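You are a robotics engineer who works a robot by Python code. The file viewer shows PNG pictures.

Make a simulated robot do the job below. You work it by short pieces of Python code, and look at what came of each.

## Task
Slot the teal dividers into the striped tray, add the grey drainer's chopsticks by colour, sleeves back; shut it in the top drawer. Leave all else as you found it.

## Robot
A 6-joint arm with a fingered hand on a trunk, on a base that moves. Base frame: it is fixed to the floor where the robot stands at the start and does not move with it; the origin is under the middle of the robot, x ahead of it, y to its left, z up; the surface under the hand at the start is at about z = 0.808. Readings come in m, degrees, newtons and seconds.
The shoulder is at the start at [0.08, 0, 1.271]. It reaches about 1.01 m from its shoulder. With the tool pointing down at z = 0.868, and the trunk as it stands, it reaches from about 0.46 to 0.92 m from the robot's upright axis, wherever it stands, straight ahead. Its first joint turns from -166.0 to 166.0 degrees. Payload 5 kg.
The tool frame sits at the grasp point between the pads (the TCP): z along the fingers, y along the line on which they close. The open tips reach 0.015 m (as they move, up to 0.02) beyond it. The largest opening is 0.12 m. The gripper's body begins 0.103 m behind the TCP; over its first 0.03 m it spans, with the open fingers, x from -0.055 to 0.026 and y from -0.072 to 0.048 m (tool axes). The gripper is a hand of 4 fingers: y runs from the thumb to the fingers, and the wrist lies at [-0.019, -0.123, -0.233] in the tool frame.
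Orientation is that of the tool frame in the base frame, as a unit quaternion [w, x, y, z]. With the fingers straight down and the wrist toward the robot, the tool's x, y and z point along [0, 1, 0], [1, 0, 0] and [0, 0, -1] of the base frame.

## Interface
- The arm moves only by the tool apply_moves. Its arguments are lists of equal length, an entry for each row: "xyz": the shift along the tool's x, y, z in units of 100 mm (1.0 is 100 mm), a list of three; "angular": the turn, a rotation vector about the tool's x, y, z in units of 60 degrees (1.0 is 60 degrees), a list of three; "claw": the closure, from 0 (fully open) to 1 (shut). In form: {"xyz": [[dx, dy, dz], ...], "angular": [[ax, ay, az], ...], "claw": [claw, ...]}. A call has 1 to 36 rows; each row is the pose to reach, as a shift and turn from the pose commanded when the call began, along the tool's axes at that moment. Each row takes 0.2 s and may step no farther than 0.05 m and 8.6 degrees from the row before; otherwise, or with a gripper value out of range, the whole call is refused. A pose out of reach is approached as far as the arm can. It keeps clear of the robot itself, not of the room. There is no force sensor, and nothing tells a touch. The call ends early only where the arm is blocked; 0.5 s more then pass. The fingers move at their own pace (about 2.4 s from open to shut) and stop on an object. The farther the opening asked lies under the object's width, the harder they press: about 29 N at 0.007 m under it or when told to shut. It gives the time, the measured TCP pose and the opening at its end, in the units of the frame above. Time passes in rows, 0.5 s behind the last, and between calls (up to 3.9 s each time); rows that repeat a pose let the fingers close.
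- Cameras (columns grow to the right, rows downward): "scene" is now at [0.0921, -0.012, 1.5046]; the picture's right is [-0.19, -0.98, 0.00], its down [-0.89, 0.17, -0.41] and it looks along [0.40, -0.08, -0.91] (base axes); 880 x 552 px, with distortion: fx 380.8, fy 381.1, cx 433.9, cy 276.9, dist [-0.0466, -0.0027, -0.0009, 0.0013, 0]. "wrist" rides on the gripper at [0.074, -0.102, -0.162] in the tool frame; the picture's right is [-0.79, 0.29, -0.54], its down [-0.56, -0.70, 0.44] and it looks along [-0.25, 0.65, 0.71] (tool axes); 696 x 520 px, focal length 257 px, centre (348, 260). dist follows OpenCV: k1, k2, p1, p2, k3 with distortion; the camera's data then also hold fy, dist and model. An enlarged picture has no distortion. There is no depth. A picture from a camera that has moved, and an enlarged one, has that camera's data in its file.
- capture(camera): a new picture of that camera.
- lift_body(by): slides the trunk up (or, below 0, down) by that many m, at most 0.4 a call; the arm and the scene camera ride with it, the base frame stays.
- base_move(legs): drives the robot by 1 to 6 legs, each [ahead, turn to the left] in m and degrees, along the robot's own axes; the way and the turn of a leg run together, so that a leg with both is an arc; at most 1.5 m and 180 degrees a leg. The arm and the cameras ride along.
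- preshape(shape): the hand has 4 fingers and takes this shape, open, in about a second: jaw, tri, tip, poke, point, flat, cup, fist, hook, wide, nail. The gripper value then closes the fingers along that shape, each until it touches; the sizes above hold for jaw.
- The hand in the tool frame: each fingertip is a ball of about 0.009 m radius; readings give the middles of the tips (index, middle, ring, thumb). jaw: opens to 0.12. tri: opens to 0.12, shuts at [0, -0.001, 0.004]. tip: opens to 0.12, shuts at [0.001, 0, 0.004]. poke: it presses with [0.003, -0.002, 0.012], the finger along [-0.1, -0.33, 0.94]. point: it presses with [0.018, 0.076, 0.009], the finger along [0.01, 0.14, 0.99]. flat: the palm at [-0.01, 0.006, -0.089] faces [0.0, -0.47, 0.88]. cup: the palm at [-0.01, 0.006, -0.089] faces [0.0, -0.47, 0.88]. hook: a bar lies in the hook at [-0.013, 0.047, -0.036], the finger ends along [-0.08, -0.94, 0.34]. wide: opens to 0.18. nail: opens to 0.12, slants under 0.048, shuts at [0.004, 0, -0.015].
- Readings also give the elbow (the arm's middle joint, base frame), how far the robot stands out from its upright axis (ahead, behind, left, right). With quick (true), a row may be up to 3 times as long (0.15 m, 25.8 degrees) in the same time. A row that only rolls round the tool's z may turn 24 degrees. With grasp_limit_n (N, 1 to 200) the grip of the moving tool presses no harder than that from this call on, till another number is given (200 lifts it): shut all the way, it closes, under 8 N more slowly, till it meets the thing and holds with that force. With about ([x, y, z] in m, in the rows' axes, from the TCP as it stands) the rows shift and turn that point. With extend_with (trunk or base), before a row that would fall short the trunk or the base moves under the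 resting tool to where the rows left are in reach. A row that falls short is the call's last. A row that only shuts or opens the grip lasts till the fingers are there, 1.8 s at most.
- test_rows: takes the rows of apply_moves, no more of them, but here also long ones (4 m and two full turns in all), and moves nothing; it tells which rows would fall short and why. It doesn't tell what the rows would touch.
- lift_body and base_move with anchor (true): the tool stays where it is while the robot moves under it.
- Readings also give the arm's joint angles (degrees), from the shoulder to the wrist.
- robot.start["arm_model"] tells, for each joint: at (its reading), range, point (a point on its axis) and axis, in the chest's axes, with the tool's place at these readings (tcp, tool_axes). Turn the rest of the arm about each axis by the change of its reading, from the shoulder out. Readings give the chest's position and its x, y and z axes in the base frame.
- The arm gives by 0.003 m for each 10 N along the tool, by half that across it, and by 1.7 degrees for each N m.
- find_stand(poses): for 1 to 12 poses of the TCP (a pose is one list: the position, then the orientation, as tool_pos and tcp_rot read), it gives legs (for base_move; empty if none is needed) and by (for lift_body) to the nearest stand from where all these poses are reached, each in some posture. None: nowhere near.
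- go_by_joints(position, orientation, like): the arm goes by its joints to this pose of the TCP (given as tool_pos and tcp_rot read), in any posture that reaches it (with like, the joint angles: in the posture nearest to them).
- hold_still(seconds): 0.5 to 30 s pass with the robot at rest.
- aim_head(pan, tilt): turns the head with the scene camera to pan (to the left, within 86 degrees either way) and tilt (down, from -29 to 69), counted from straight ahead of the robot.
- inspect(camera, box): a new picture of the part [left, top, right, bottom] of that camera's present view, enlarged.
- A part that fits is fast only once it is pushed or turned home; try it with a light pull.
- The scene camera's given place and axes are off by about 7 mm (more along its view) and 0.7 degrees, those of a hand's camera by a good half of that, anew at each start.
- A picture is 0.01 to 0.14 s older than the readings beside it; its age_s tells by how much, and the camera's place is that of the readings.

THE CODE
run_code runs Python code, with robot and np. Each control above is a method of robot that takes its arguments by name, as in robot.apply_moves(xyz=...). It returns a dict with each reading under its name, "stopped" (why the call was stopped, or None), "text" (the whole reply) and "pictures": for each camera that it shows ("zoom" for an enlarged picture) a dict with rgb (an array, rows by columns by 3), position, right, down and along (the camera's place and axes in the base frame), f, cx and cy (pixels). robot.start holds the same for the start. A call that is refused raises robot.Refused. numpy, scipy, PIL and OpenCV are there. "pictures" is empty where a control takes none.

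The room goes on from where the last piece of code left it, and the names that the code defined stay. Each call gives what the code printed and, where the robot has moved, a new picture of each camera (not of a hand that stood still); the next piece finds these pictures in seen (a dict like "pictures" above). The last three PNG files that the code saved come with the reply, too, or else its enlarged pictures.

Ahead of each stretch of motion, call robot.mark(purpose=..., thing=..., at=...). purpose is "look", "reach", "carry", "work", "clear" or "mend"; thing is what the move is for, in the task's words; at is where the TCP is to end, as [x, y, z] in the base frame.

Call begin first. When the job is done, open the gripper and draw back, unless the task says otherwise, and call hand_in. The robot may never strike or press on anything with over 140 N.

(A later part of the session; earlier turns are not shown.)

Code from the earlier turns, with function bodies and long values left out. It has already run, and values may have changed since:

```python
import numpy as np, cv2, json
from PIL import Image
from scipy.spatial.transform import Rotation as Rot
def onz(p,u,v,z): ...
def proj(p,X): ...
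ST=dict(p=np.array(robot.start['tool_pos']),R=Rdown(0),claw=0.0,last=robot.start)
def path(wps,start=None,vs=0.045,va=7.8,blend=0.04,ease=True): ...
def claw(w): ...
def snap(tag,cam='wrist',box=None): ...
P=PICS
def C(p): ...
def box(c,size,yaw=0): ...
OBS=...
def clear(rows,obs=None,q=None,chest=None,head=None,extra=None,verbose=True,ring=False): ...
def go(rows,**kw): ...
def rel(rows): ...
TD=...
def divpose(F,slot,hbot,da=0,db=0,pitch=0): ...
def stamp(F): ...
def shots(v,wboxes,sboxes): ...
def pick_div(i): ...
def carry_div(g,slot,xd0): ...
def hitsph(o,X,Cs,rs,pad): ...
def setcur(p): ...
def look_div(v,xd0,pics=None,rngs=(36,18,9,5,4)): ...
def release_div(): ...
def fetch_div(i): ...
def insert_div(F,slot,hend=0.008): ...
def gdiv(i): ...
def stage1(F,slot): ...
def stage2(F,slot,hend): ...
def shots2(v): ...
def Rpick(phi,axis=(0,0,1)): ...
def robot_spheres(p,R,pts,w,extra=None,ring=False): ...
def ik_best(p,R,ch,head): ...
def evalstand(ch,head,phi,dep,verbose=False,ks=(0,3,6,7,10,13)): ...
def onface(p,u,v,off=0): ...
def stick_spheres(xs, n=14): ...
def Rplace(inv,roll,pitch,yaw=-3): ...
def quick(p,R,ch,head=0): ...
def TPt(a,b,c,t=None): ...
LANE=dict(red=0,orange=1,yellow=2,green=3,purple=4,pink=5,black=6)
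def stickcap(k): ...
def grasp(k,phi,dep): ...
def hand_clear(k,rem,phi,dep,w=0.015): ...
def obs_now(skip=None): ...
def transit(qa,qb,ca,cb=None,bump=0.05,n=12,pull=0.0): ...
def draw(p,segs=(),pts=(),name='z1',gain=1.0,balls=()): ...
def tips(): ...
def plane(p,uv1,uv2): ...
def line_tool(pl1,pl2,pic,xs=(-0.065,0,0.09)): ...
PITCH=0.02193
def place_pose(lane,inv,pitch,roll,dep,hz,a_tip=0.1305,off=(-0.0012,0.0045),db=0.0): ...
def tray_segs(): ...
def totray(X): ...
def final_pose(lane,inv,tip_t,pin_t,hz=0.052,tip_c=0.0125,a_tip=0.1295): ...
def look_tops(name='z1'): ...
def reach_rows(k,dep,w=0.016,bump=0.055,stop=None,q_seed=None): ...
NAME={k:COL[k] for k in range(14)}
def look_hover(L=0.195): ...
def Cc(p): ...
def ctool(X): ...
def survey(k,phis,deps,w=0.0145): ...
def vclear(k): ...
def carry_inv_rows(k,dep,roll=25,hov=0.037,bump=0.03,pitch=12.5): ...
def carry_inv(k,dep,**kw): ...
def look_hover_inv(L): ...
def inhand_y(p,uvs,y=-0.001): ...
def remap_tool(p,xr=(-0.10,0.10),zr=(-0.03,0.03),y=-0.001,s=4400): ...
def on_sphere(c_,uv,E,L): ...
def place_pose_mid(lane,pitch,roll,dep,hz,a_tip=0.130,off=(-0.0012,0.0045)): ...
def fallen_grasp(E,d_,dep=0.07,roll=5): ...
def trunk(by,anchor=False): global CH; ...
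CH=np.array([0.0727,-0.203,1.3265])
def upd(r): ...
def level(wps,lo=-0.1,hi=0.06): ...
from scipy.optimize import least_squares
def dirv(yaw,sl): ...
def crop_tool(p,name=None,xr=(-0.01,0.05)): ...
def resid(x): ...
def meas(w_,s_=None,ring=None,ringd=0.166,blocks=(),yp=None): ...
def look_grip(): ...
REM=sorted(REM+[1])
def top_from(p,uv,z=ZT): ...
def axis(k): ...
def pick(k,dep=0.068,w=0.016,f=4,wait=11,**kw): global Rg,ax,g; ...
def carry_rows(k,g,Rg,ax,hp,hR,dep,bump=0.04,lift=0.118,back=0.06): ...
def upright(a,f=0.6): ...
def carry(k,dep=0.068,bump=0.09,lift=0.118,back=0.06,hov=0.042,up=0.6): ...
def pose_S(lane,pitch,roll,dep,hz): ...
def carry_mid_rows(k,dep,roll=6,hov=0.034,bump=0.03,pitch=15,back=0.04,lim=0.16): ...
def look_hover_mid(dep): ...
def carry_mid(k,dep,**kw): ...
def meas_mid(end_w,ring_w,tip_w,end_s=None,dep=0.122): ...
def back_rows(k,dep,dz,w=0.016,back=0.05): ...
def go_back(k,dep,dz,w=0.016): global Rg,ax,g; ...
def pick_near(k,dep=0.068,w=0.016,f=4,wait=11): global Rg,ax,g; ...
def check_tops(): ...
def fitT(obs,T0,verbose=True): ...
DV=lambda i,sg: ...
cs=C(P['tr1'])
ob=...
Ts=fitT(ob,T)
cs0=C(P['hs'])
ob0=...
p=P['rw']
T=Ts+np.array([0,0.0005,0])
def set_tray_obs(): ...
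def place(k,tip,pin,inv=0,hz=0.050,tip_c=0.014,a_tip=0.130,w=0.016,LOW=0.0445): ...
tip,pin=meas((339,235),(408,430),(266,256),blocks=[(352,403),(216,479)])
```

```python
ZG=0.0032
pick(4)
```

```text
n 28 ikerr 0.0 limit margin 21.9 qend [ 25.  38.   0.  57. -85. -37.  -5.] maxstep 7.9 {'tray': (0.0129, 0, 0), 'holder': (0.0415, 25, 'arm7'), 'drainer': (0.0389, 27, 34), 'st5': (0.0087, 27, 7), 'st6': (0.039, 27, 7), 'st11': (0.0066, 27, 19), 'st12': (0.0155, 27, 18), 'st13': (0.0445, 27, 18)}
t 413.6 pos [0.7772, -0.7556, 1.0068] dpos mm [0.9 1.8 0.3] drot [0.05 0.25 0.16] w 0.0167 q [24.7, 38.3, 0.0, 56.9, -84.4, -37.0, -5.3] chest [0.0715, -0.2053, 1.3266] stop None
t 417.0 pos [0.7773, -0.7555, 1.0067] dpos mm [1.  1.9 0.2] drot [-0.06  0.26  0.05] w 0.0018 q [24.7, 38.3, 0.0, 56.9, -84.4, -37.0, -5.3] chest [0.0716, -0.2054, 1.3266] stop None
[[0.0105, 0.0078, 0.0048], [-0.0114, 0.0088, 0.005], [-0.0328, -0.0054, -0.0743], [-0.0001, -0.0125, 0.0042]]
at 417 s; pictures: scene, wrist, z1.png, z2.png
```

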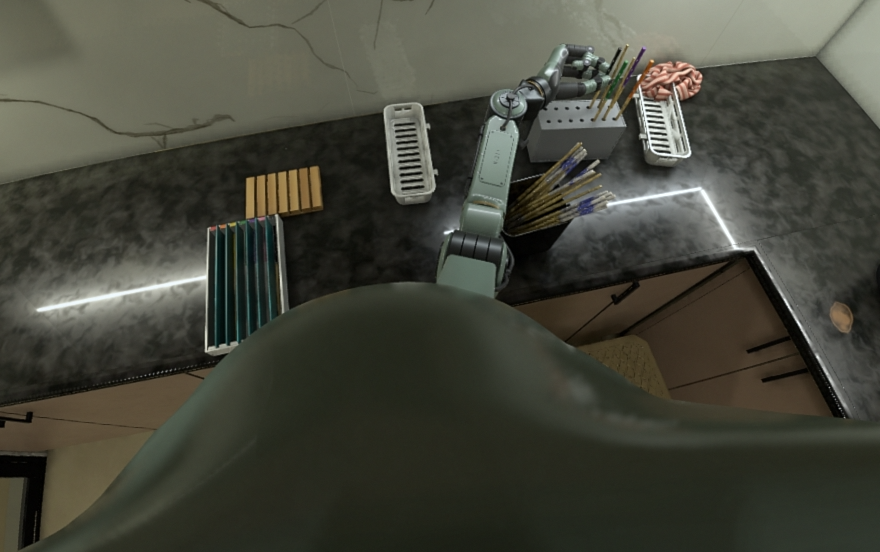

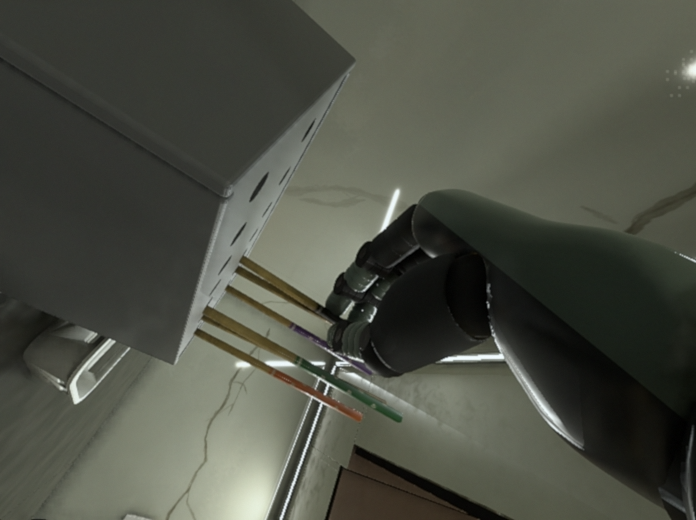

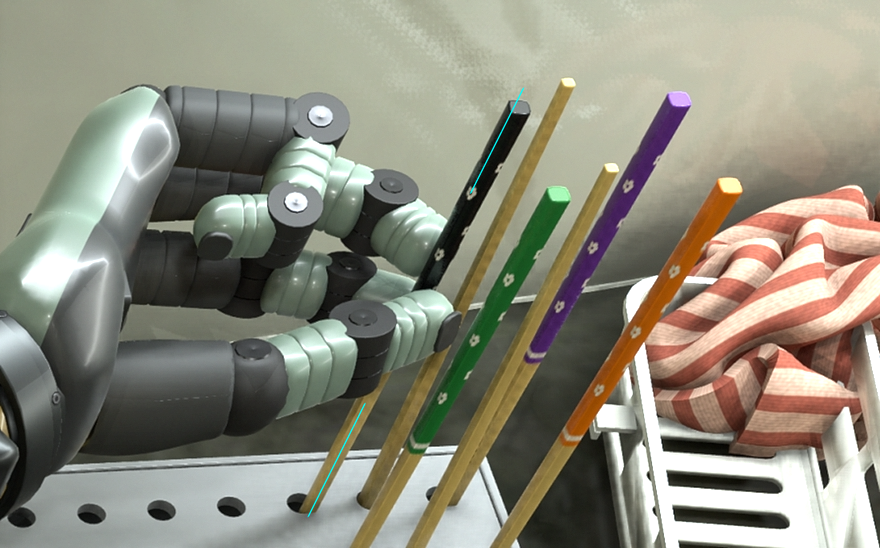

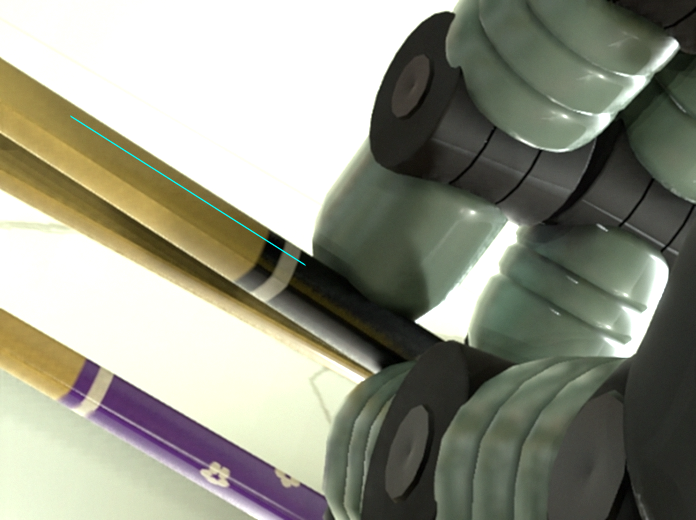

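```python
carry(4,up=0.7)
```

```text
n 24 ikerr 0.0 limit margin 8.5 qend [ -16.   20.    0.  108.   34. -105.  -62.] maxstep 6.9 {'tray': (0.0151, 23, 49), 'basket': (0.0465, 9, 49), 'drainer': (0.007, 2, 49), 'st5': (0.0458, 0, 42), 'st11': (0.0481, 0, 49)}
t 423.5 pos [0.6344, 0.0186, 0.9065] dpos mm [-2.   1.5 -0.8] drot [-0.2   0.06 -0.19] w 0.0018 q [-16.4, 20.2, 0.0, 108.5, 33.7, -104.8, -61.8] chest [0.0716, -0.2053, 1.3266] stop None
[[0.0105, 0.0078, 0.0048], [-0.0114, 0.0088, 0.005], [-0.0328, -0.0054, -0.0743], [-0.0001, -0.0125, 0.0042]]
pred [[350. 241.]] [[405. 438.]] [[246. 249.]]
at 423 s; pictures: scene, wrist, z1.png, z2.png, z3.png
```

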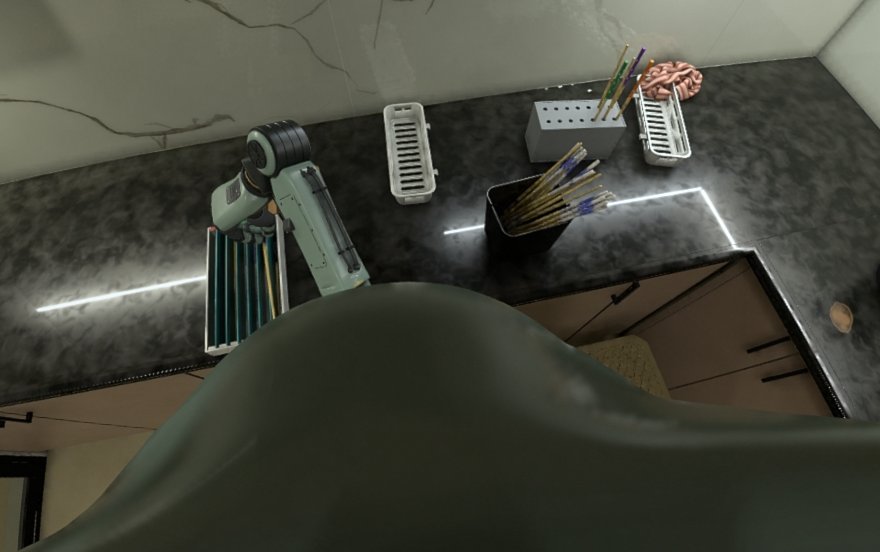

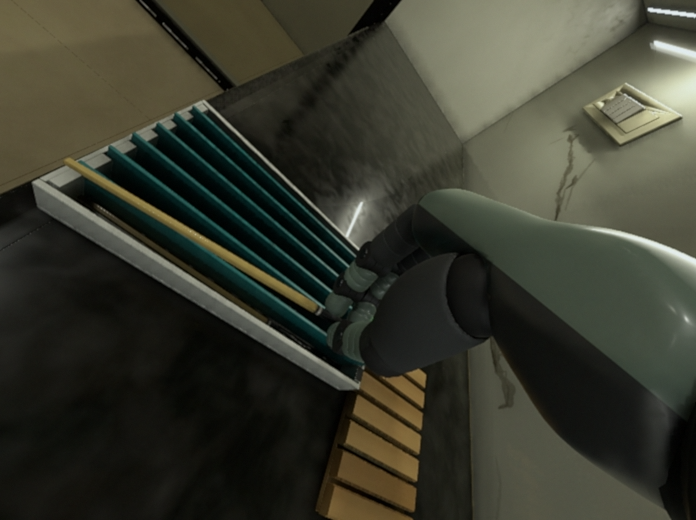

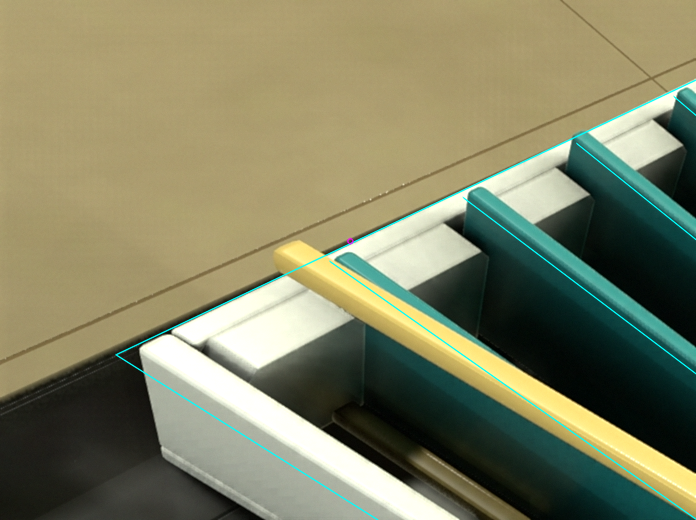

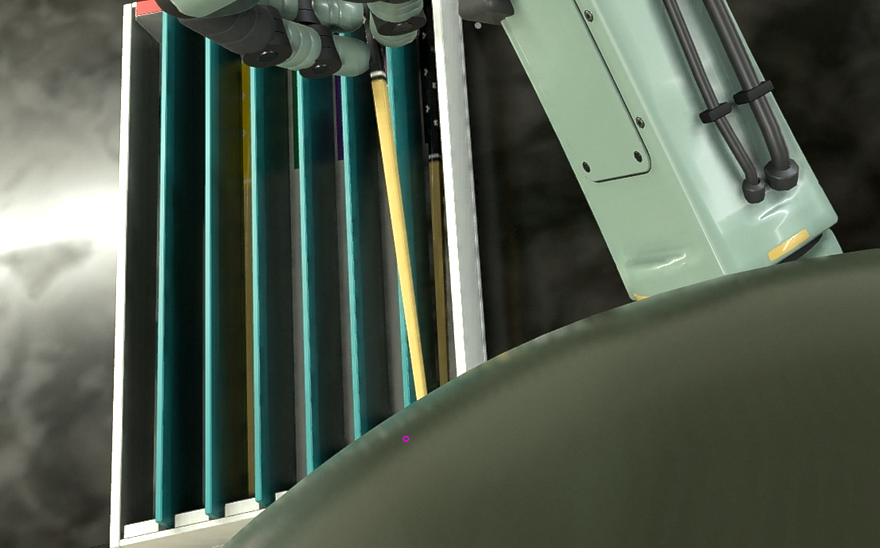

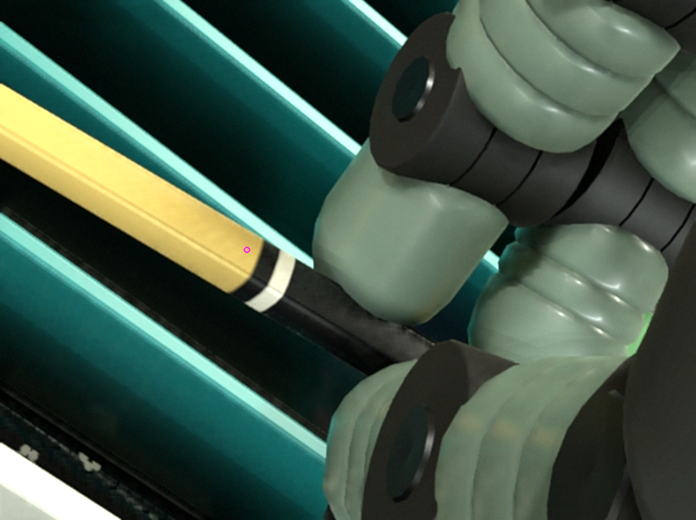

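```python
tip,pin=meas((277,256),None,(249,267),blocks=[(361,404)])
print(proj(C(P['hs']),np.array([ST['p']+ST['R']@(pin+(tip-pin)*s) for s in (0.5,0.9,1.0)])).round(0))
cw=Cc(P['hw']); print([(totray(onz(cw,*uv,TD['z0']+0.0396))*1e3).round(1) for uv in ((343,257),(478,190),(581,135))],(totray(onz(cw,140,349,TD['z0']+0.0317))*1e3).round(1))
```

```text
wrist tip tray [-130.3  -72.1   63.3] tool [190.9 -11.    0.3] ring [25.2 -3.3  3.7] pin [ 0.  -2.1  4.3]
block floor corner [-133.8  -55.8    3.9]
[[398. 220.]
 [422. 382.]
 [428. 424.]]
[array([-137.9,  -54.6,   39.6]), array([-138.3,  -31.5,   39.6]), array([-139.2,  -10.3,   39.6])] [-142.   -78.8   31.7]
at 423 s; pictures: none, as the robot has not moved
```

```python
r=place(4,tip+np.array([0.0007,0.0008,0.0015]),pin,a_tip=0.129)
assert check_tops()
print([round(float(hand_clear(11,REM,ph,0.068,0.016)),4) for ph in (-104,-102,-100)])
pick(11)
draw(P['rw'],tray_segs(),[],'z3',1.8)
```

```text
hz 0.0572 [ 0.2 -3.3 -1.4] [(-130, -70, 59), (-130, -68, 50), (-129, -66, 38), (-129, -66, 26), (-129, -66, 17), (-129, -66, 14)]
n 8 ikerr 0.0 limit margin 10.9 qend [-17.  15.   0. 108.  32. -97. -66.] maxstep 2.0 {'counter': (0.0433, 5, 0), 'tray': (0.0048, 5, 0)}
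t 426.3 pos [0.6334, 0.017, 0.8703] dpos mm [-2.5 -0.8  0. ] drot [-0.26 -0.03 -0.26] w 0.0141 q [-17.0, 15.4, 0.0, 108.2, 31.4, -97.1, -65.3] chest [0.0716, -0.2051, 1.3266] stop None
tops shift px {5: (-0.5, -0.4, 0.99), 6: (-0.5, -0.4, 0.99), 11: (-0.5, -0.4, 0.99), 12: (-0.5, -0.4, 0.98), 13: (-0.5, -0.4, 0.99)}
[0.0058, 0.0064, 0.0069]
n 25 ikerr 0.0 limit margin 14.2 qend [ 26.  32.   0.  69. -75. -37. -16.] maxstep 9.0 {'tray': (0.0129, 0, 0), 'basket': (0.0457, 10, 0), 'holder': (0.0308, 24, 34), 'hs0': (0.0354, 24, 34), 'hs1': (0.0443, 24, 34), 'st5': (0.0206, 24, 0), 'st6': (0.0395, 24, 7), 'st12': (0.0088, 24, 7), 'st13': (0.0394, 24, 7)}
t 431.9 pos [0.7374, -0.7492, 1.005] dpos mm [ 0.7  2.  -1.6] drot [0.29 0.24 0.08] w 0.0141 q [26.1, 31.6, 0.0, 69.7, -74.1, -37.0, -16.4] chest [0.0716, -0.2053, 1.3266] stop None
t 435.0 pos [0.7374, -0.7493, 1.005] dpos mm [ 0.7  1.9 -1.6] drot [0.29 0.24 0.08] w 0.0023 q [26.1, 31.6, 0.0, 69.7, -74.1, -37.0, -16.4] chest [0.0716, -0.2054, 1.3266] stop None
[[0.0121, 0.0099, 0.0048], [-0.0114, 0.0106, 0.0042], [-0.0328, -0.0066, -0.073], [0.0004, -0.0123, 0.0033]]
at 435 s; pictures: scene, wrist, z1.png, z2.png, z3.png
```

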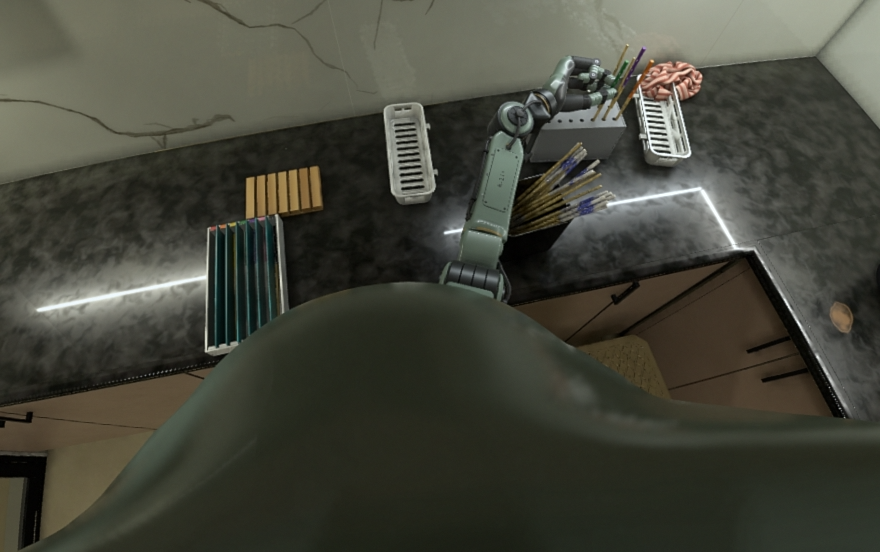

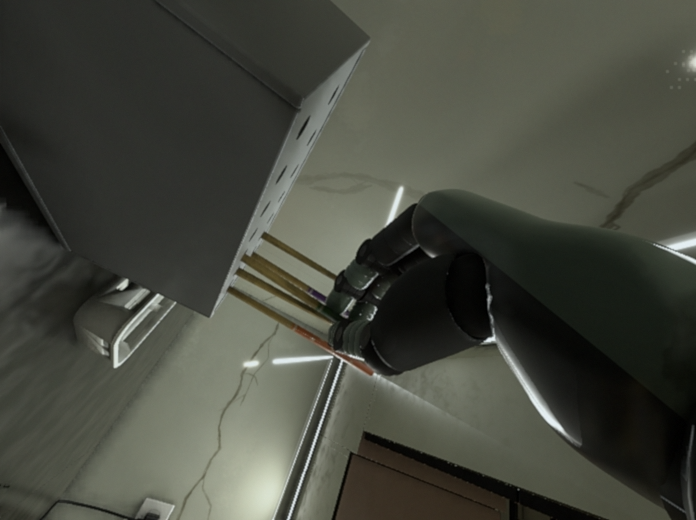

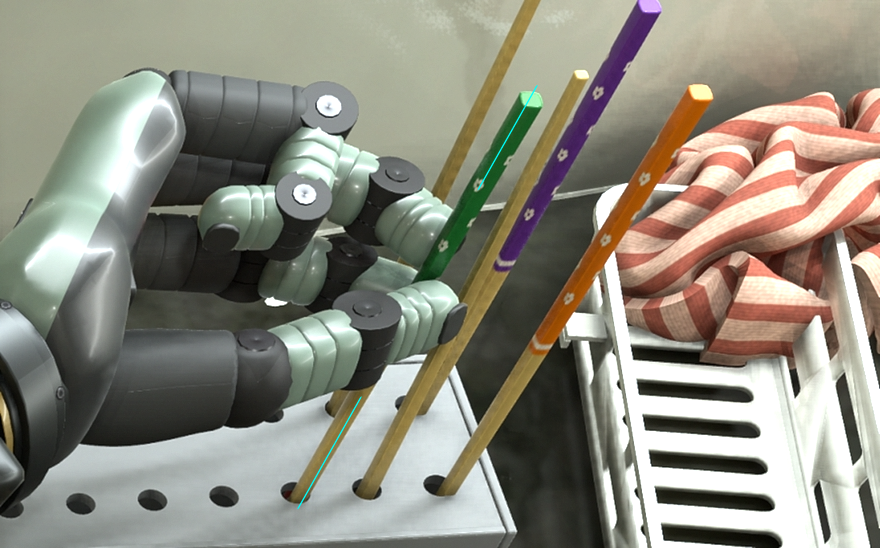

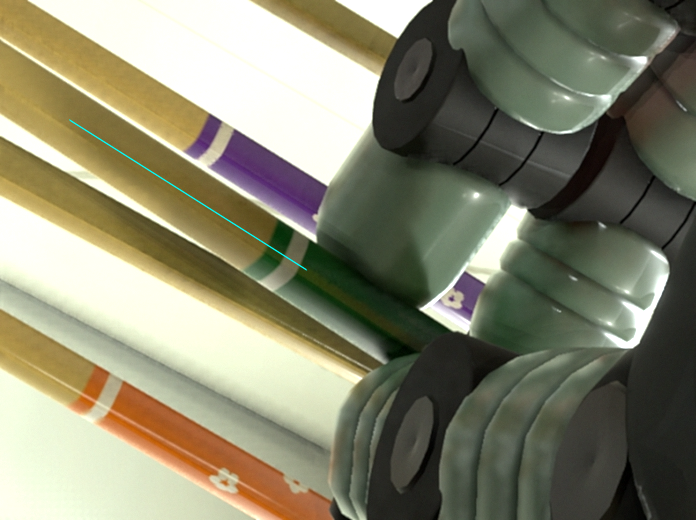

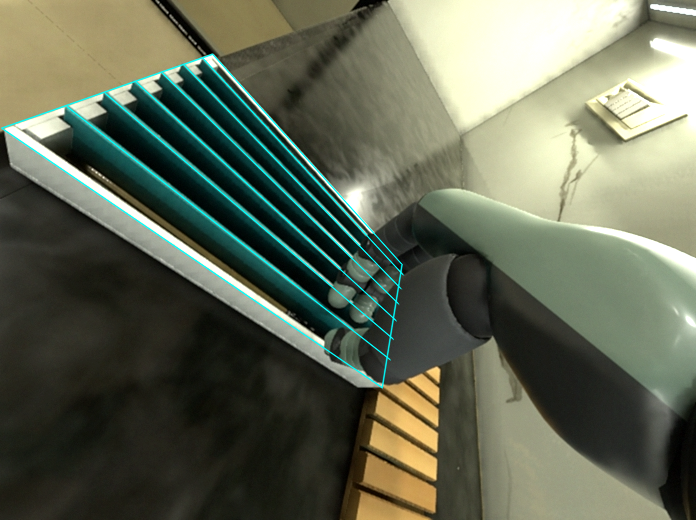

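```python
carry(11,up=0.6,lift=0.121)
```

```text
n 25 ikerr 0.0 limit margin 12.7 qend [ -24.   23.    0.  104.   30. -100.  -58.] maxstep 5.7 {'tray': (0.0151, 24, 49), 'drainer': (0.0136, 2, 49), 'st12': (0.047, 0, 42)}
t 441.5 pos [0.6374, 0.0842, 0.9069] dpos mm [-0.8  1.3 -0.4] drot [-0.24 -0.05  0.16] w 0.0023 q [-24.0, 22.6, 0.0, 104.3, 30.0, -100.2, -57.9] chest [0.0717, -0.205, 1.3266] stop None
[[0.0121, 0.0099, 0.0048], [-0.0114, 0.0106, 0.0042], [-0.0328, -0.0066, -0.073], [-0.0002, -0.0103, 0.0035]]
pred [[345. 239.]] [[404. 435.]] [[252. 240.]]
at 442 s; pictures: scene, wrist, z1.png, z2.png, z3.png
```

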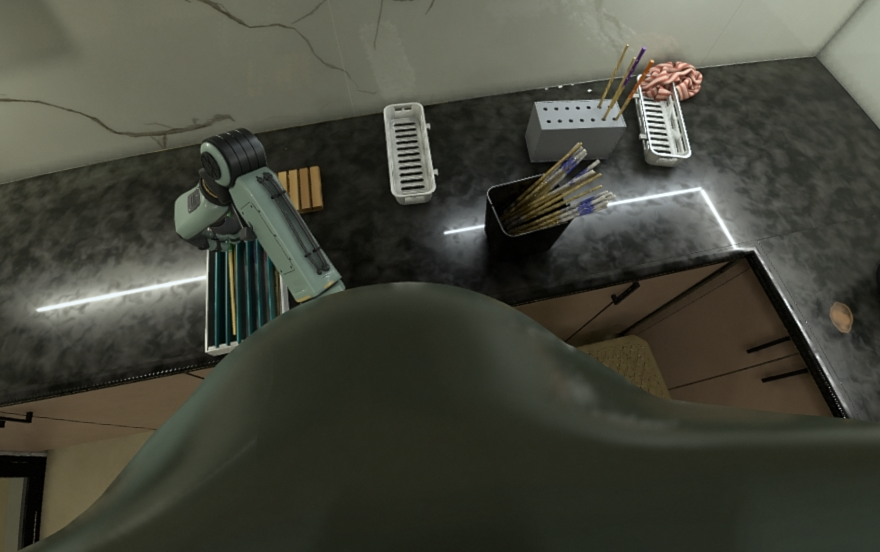

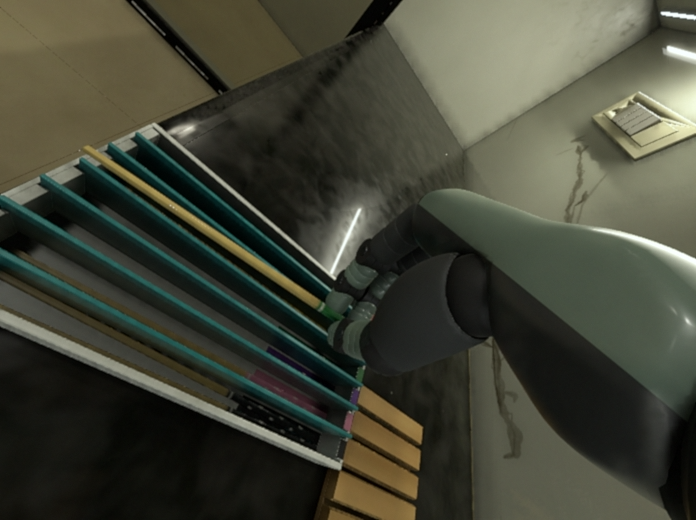

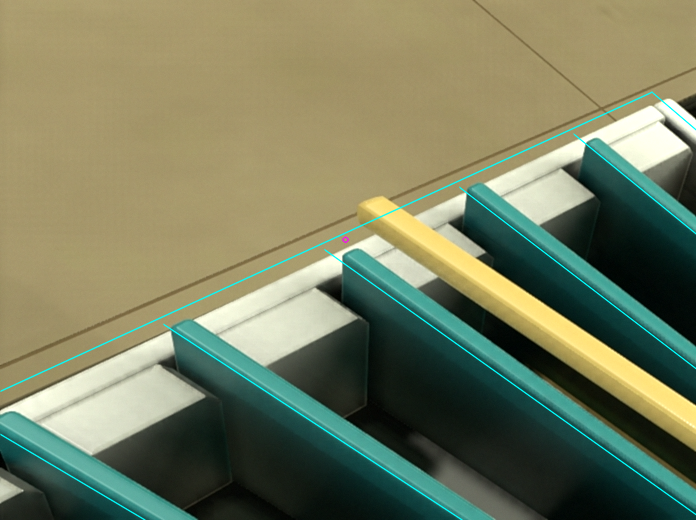

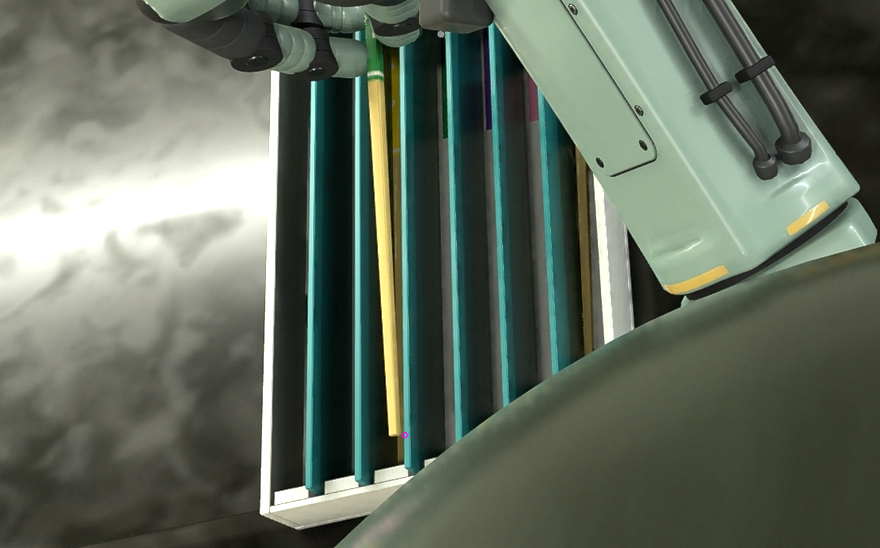

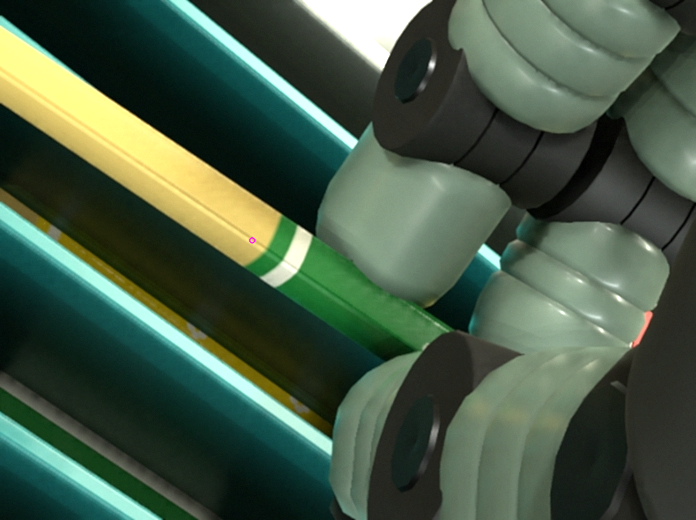

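```python
tip,pin=meas((362,212),(395,435),(264,242),blocks=[(367,405),(231,482)])
r=place(11,tip,pin,a_tip=0.1285)
print(check_tops())
survey(12,(-102,-100),(0.105,0.115,0.122),0.015)
survey(5,(-102,-100),(0.105,0.115,0.122),0.015)
survey(13,(-102,),(0.068,),0.016); survey(6,(-102,),(0.068,),0.016)
```

```text
tri tip tray [-131.6    7.1   61. ] tool [192.8   2.3   2.3] res 0.1
wrist tip tray [-129.6    4.8   65.1] tool [190.    0.1  -1.4] ring [24.3 -0.   5.5] pin [ 0.  -0.   6.5]
block floor corner [-133.1   10.9    3.9]
block floor corner [-133.2  -11.4    3.9]
hz 0.0552 [-0.4 -3.7  1.3] [(-130, 5, 60), (-129, 2, 51), (-129, 0, 39), (-129, 0, 26), (-129, 0, 17), (-129, 0, 14)]
n 8 ikerr 0.0 limit margin 15.0 qend [-24.  19.   0. 104.  29. -94. -63.] maxstep 1.7 {'counter': (0.0433, 7, 0), 'tray': (0.0048, 7, 0)}
t 444.3 pos [0.6351, 0.0823, 0.8701] dpos mm [-2.5  0.8 -0.3] drot [-0.    0.09 -0.25] w 0.0145 q [-24.3, 18.6, 0.0, 103.5, 28.6, -93.9, -63.1] chest [0.0716, -0.2051, 1.3266] stop None
tops shift px {5: (-0.5, -0.4, 0.98), 6: (-0.4, -0.4, 0.99), 12: (-0.5, -0.4, 0.98), 13: (-0.4, -0.4, 0.99)}
True
12 -102 0.105 hc 0.0012 0.0 {'holder': (0.0095, 'arm8'), 'st5': (0.0015, 9), 'st6': (0.0194, 7), 'st13': (0.0188, 18)}
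12 -100 0.105 hc 0.0022 0.0 {'holder': (0.0085, 'arm8'), 'st5': (0.0026, 9), 'st6': (0.0199, 7), 'st13': (0.0182, 18)}
12 -102 0.115 hc 0.0013 0.0 {'holder': (0.0016, 'arm8'), 'drainer': (0.0112, 25), 'st5': (0.0016, 9), 'st6': (0.0197, 7), 'st13': (0.0188, 18)}
12 -100 0.115 hc 0.0023 0.0 {'holder': (0.0005, 'arm8'), 'drainer': (0.0113, 25), 'st5': (0.0027, 9), 'st13': (0.0182, 18)}
12 -102 0.122 hc 0.0013 0.0 {'holder': (-0.0039, 'arm8'), 'drainer': (0.0042, 25), 'st5': (0.0017, 9), 'st6': (0.0199, 7), 'st13': (0.0188, 18)}
12 -100 0.122 hc 0.0024 0.0 {'holder': (-0.005, 'arm8'), 'drainer': (0.0043, 25), 'st5': (0.0027, 9), 'st13': (0.0182, 18)}
5 -102 0.105 hc 0.0075 0.0 {'st6': (0.019, 18), 'st12': (0.0085, 19)}
5 -100 0.105 hc 0.0067 0.0 {'holder': (0.0177, 'arm7'), 'st6': (0.0185, 18), 'st12': (0.0077, 19)}
5 -102 0.115 hc 0.0075 0.0 {'holder': (0.0145, 'arm7'), 'drainer': (0.0101, 27), 'st6': (0.0191, 18), 'st12': (0.0085, 19)}
5 -100 0.115 hc 0.0067 0.0 {'holder': (0.0111, 'arm7'), 'drainer': (0.0101, 27), 'st6': (0.0186, 18), 'st12': (0.0077, 19)}
5 -102 0.122 hc 0.0075 0.0 {'holder': (0.0103, 'arm7'), 'drainer': (0.0031, 27), 'st6': (0.0191, 18), 'st12': (0.0085, 19)}
5 -100 0.122 hc 0.0067 0.0 {'holder': (0.0066, 'arm7'), 'drainer': (0.0031, 27), 'st6': (0.0186, 18), 'st12': (0.0078, 19)}
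13 -102 0.068 hc -0.009 0.0 {'st5': (-0.009, 4), 'st6': (-0.0006, 9), 'st12': (-0.0007, 7)}
6 -102 0.068 hc -0.0107 0.0 {'drainer': (0.0172, 34), 'st5': (-0.0008, 7), 'st12': (-0.0105, 20), 'st13': (0.0069, 19)}
at 444 s; pictures: scene, wrist, z3.png, zt.png
```

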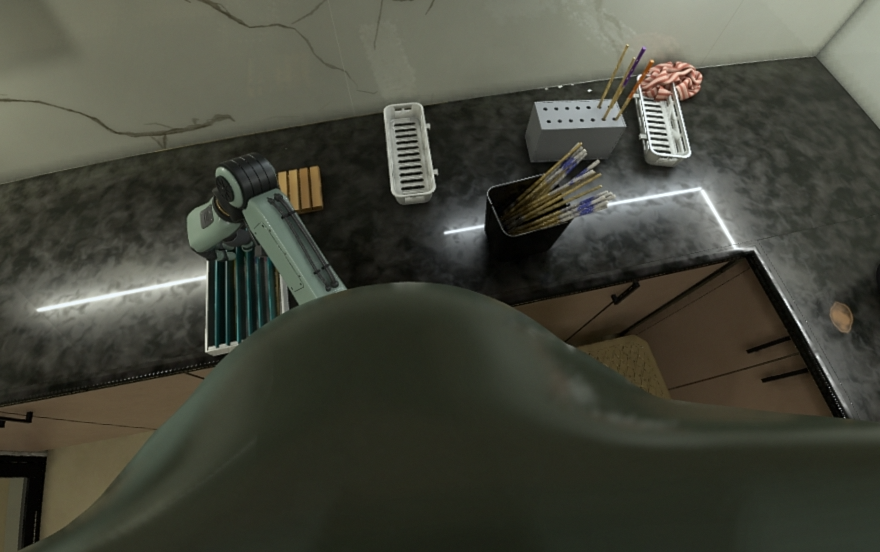

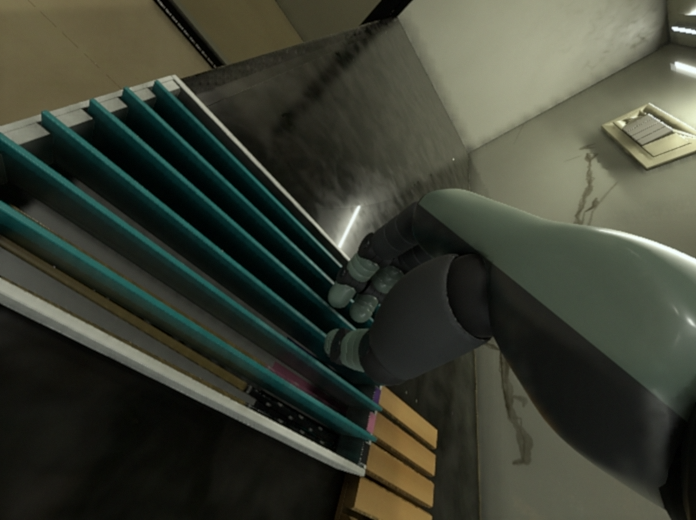

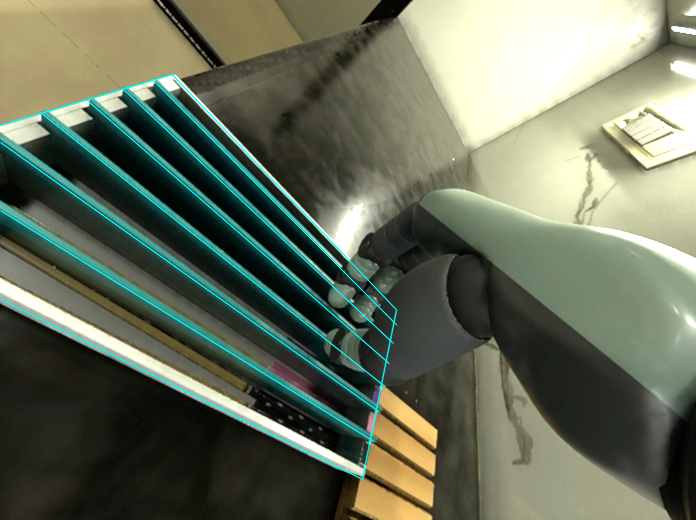

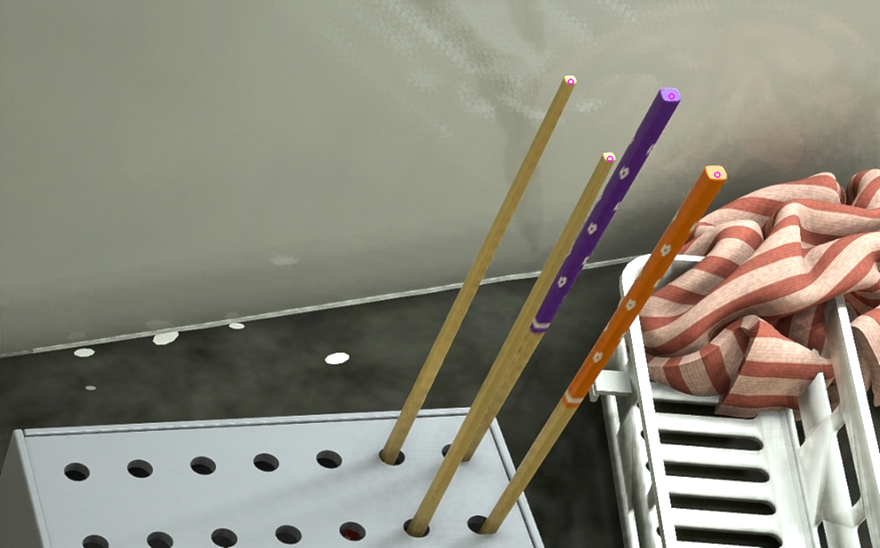

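```python
for k in (5,12):
  for dep in (0.105,0.115):
    g_,R_,_=grasp(k,-102,dep); row=[]
    for dz in (-0.02,0,0.02,0.04,0.06):
        c2=CH+[0,0,dz]; D=quick(g_,R_,c2,ST['head'])[0]
        if D>0.75: row.append('%.3f --'%D); continue
        q__=ik_best(g_,R_,c2,ST['head']); e,b,qs=clear([(g_,R_,claw(0.015))],obs={n:o for n,o in OBS.items() if n=='holder' or n[:2]=='hs'},q=q__,chest=c2,verbose=False)
        row.append('%.3f q4 %.0f cl %.3f'%(D,q__[3],min(v[0] for v in b.values())))
    print(k,dep,row)
rows,g_,R_,_=reach_rows(5,0.113,w=0.015,bump=0.085)
t=robot.test_rows(**rel(rows)); print(t['text'])
```

```text
5 0.105 ['0.713 q4 49 cl 0.017', '0.722 q4 44 cl 0.024', '0.732 q4 38 cl 0.032', '0.742 q4 30 cl 0.039', '0.752 --']
5 0.115 ['0.718 q4 46 cl 0.010', '0.727 q4 41 cl 0.018', '0.737 q4 34 cl 0.027', '0.747 q4 24 cl 0.035', '0.757 --']
12 0.105 ['0.679 q4 63 cl 0.007', '0.688 q4 59 cl 0.011', '0.698 q4 55 cl 0.015', '0.709 q4 51 cl 0.019', '0.720 q4 45 cl 0.022']
12 0.115 ['0.683 q4 61 cl -0.001', '0.693 q4 57 cl 0.003', '0.703 q4 53 cl 0.008', '0.714 q4 48 cl 0.011', '0.725 q4 42 cl 0.014']
every row is in reach
fingertips at the last pose, as now bent (base frame): [[0.793, -0.786, 0.949], [0.793, -0.786, 0.972], [0.784, -0.712, 0.994], [0.759, -0.778, 0.961]]
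at 444 s; pictures: scene, wrist
```

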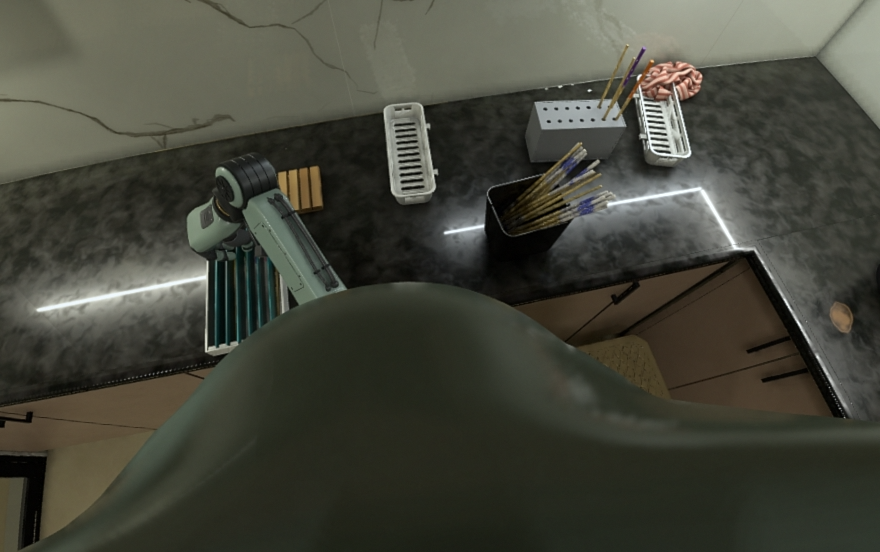

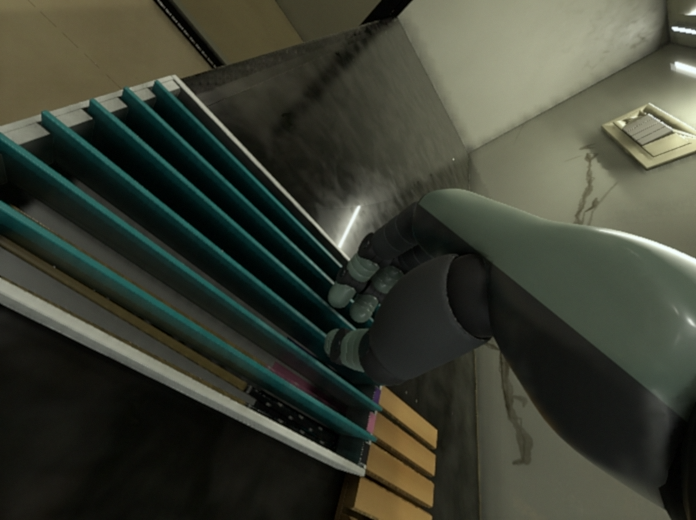

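```python
ZG=0.0027
NAME[5]='?'
pick(5,dep=0.114,w=0.015,bump=0.085,wait=13)
Image.fromarray(np.clip(np.hstack([P['ps']['rgb'][0:420,280:600],P['gs']['rgb'][0:420,280:600],(P['ps']['rgb'][0:420,280:600]*0.5+P['gs']['rgb'][0:420,280:600]*0.5)])*1.3,0,255).astype(np.uint8)).save('z3.png')
```

```text
n 27 ikerr 0.0 limit margin 16.7 qend [ 27.  43.   0.  41. -98. -36.   9.] maxstep 10.6 {'counter': (0.0445, 22, 34), 'tray': (0.0127, 0, 0), 'holder': (0.0152, 23, 'arm7'), 'drainer': (0.0111, 25, 27), 'st6': (0.0186, 26, 18), 'st12': (0.0082, 26, 19), 'st13': (0.0275, 26, 18)}
t 450.0 pos [0.7763, -0.7774, 0.9597] dpos mm [-1.6  2.  -0.7] drot [ 0.08 -0.04  0.05] w 0.0146 q [26.3, 42.4, 0.0, 41.8, -97.9, -35.7, 9.3] chest [0.0715, -0.2054, 1.3266] stop None
t 453.4 pos [0.7763, -0.7772, 0.9596] dpos mm [-1.6  2.2 -0.8] drot [ 0.08 -0.04  0.05] w 0.0 q [26.3, 42.4, 0.0, 41.9, -97.9, -35.7, 9.2] chest [0.0716, -0.2054, 1.3266] stop None
[[0.0114, 0.0097, 0.0058], [-0.0107, 0.0091, 0.0039], [-0.0331, -0.0055, -0.0737], [-0.0004, -0.0115, 0.0038]]
at 453 s; pictures: scene, wrist, z1.png, z2.png, z3.png
```

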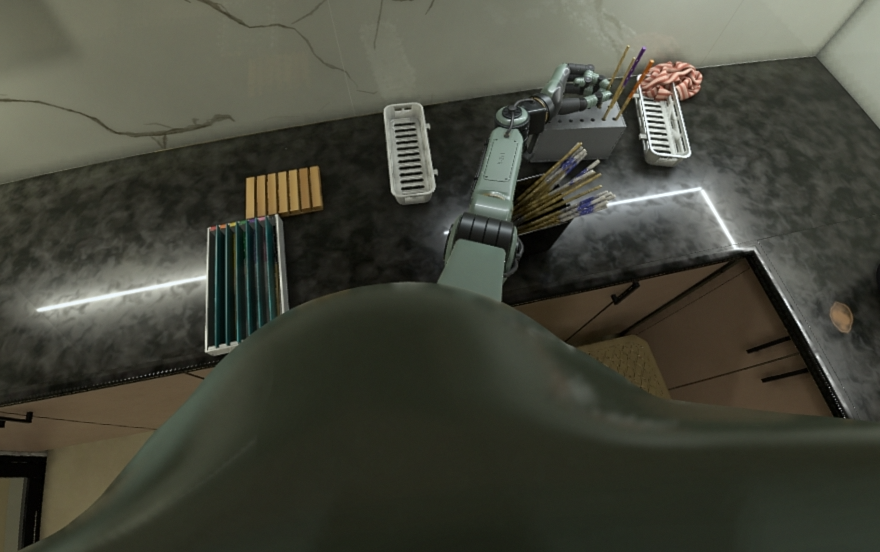

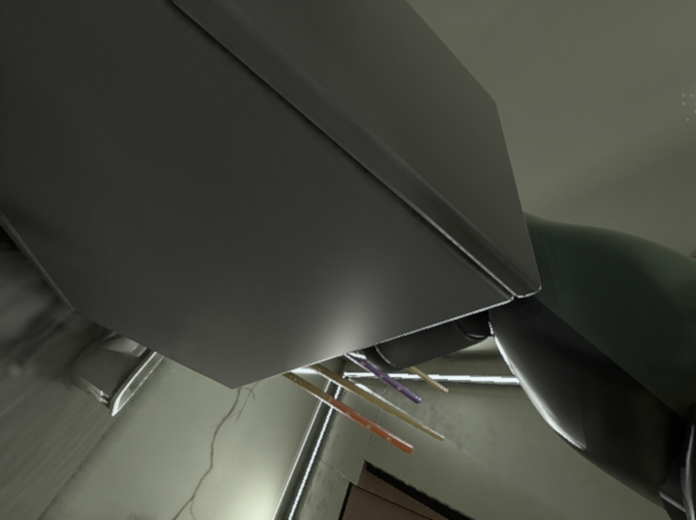

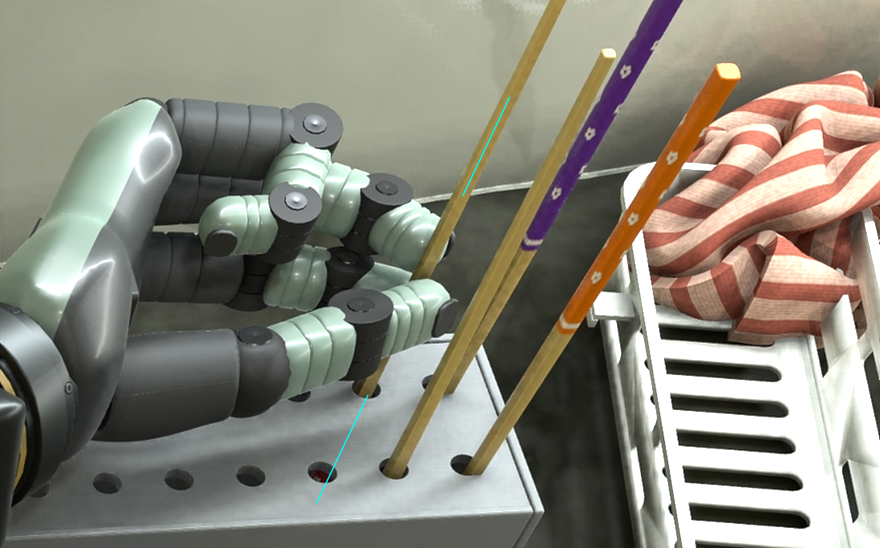

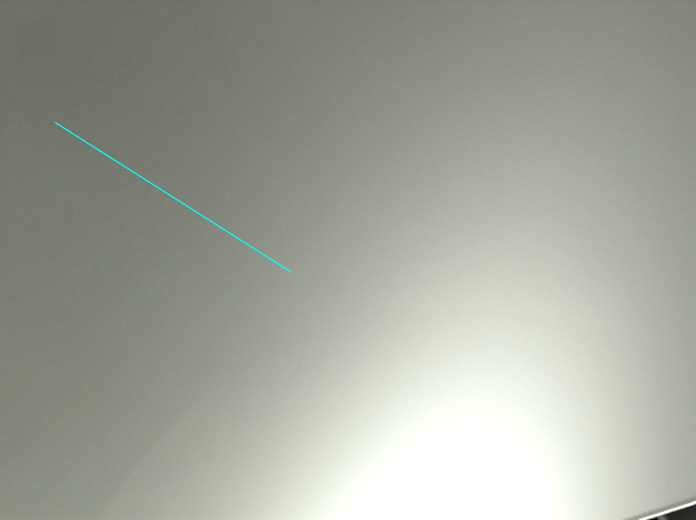

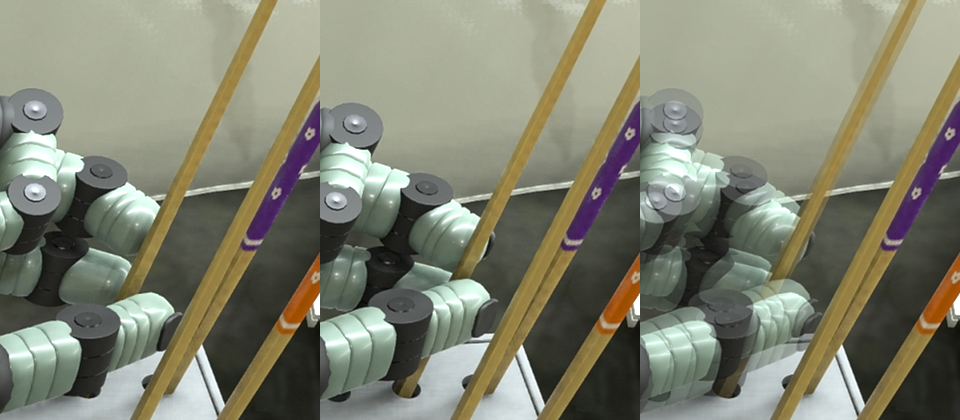

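```python
def lift_check(k,by):
    m=1
    for s in np.linspace(0,1,12):
        e,b,_=clear([(ST['p']+[0,0,by*s],ST['R'],1)],obs=obs_now(k),chest=ST['chest']+[0,0,by*s],verbose=False); m=min(m,min(v[0] for v in b.values()))
    print('least clearance on the lift',m); assert m>0.002
lift_check(5,0.17)
robot.mark(purpose='carry',thing='upside-down chopstick out of the drainer, to its lane',at=[float(x) for x in TPt(-0.02,0.066,0.06)])
r=trunk(0.17); print(r['fingertips'])
look_grip()
u,v=proj(C(snap('tmp','scene')),ST['mp'])[0]
p=snap('ls','scene',[u-90,max(0,v-70),u+110,max(0,v-70)+150]); draw(p,[],[],'z1',1.3)
```

```text
least clearance on the lift 0.0111
t 456.0 pos [0.7774, -0.7795, 1.1287] dpos mm [-0.5 -0.1 -1.7] drot [ 0.08 -0.04  0.05] w 0.0 q [26.4, 42.4, 0.0, 41.7, -98.0, -35.6, 9.4] chest [0.0727, -0.2042, 1.4966] stop None
[[0.0108, 0.0093, 0.0044], [-0.0107, 0.0091, 0.0039], [-0.0331, -0.0055, -0.0737], [-0.0006, -0.0109, 0.0045]]
at 456 s; pictures: scene, wrist, z2.png, z1.png
```

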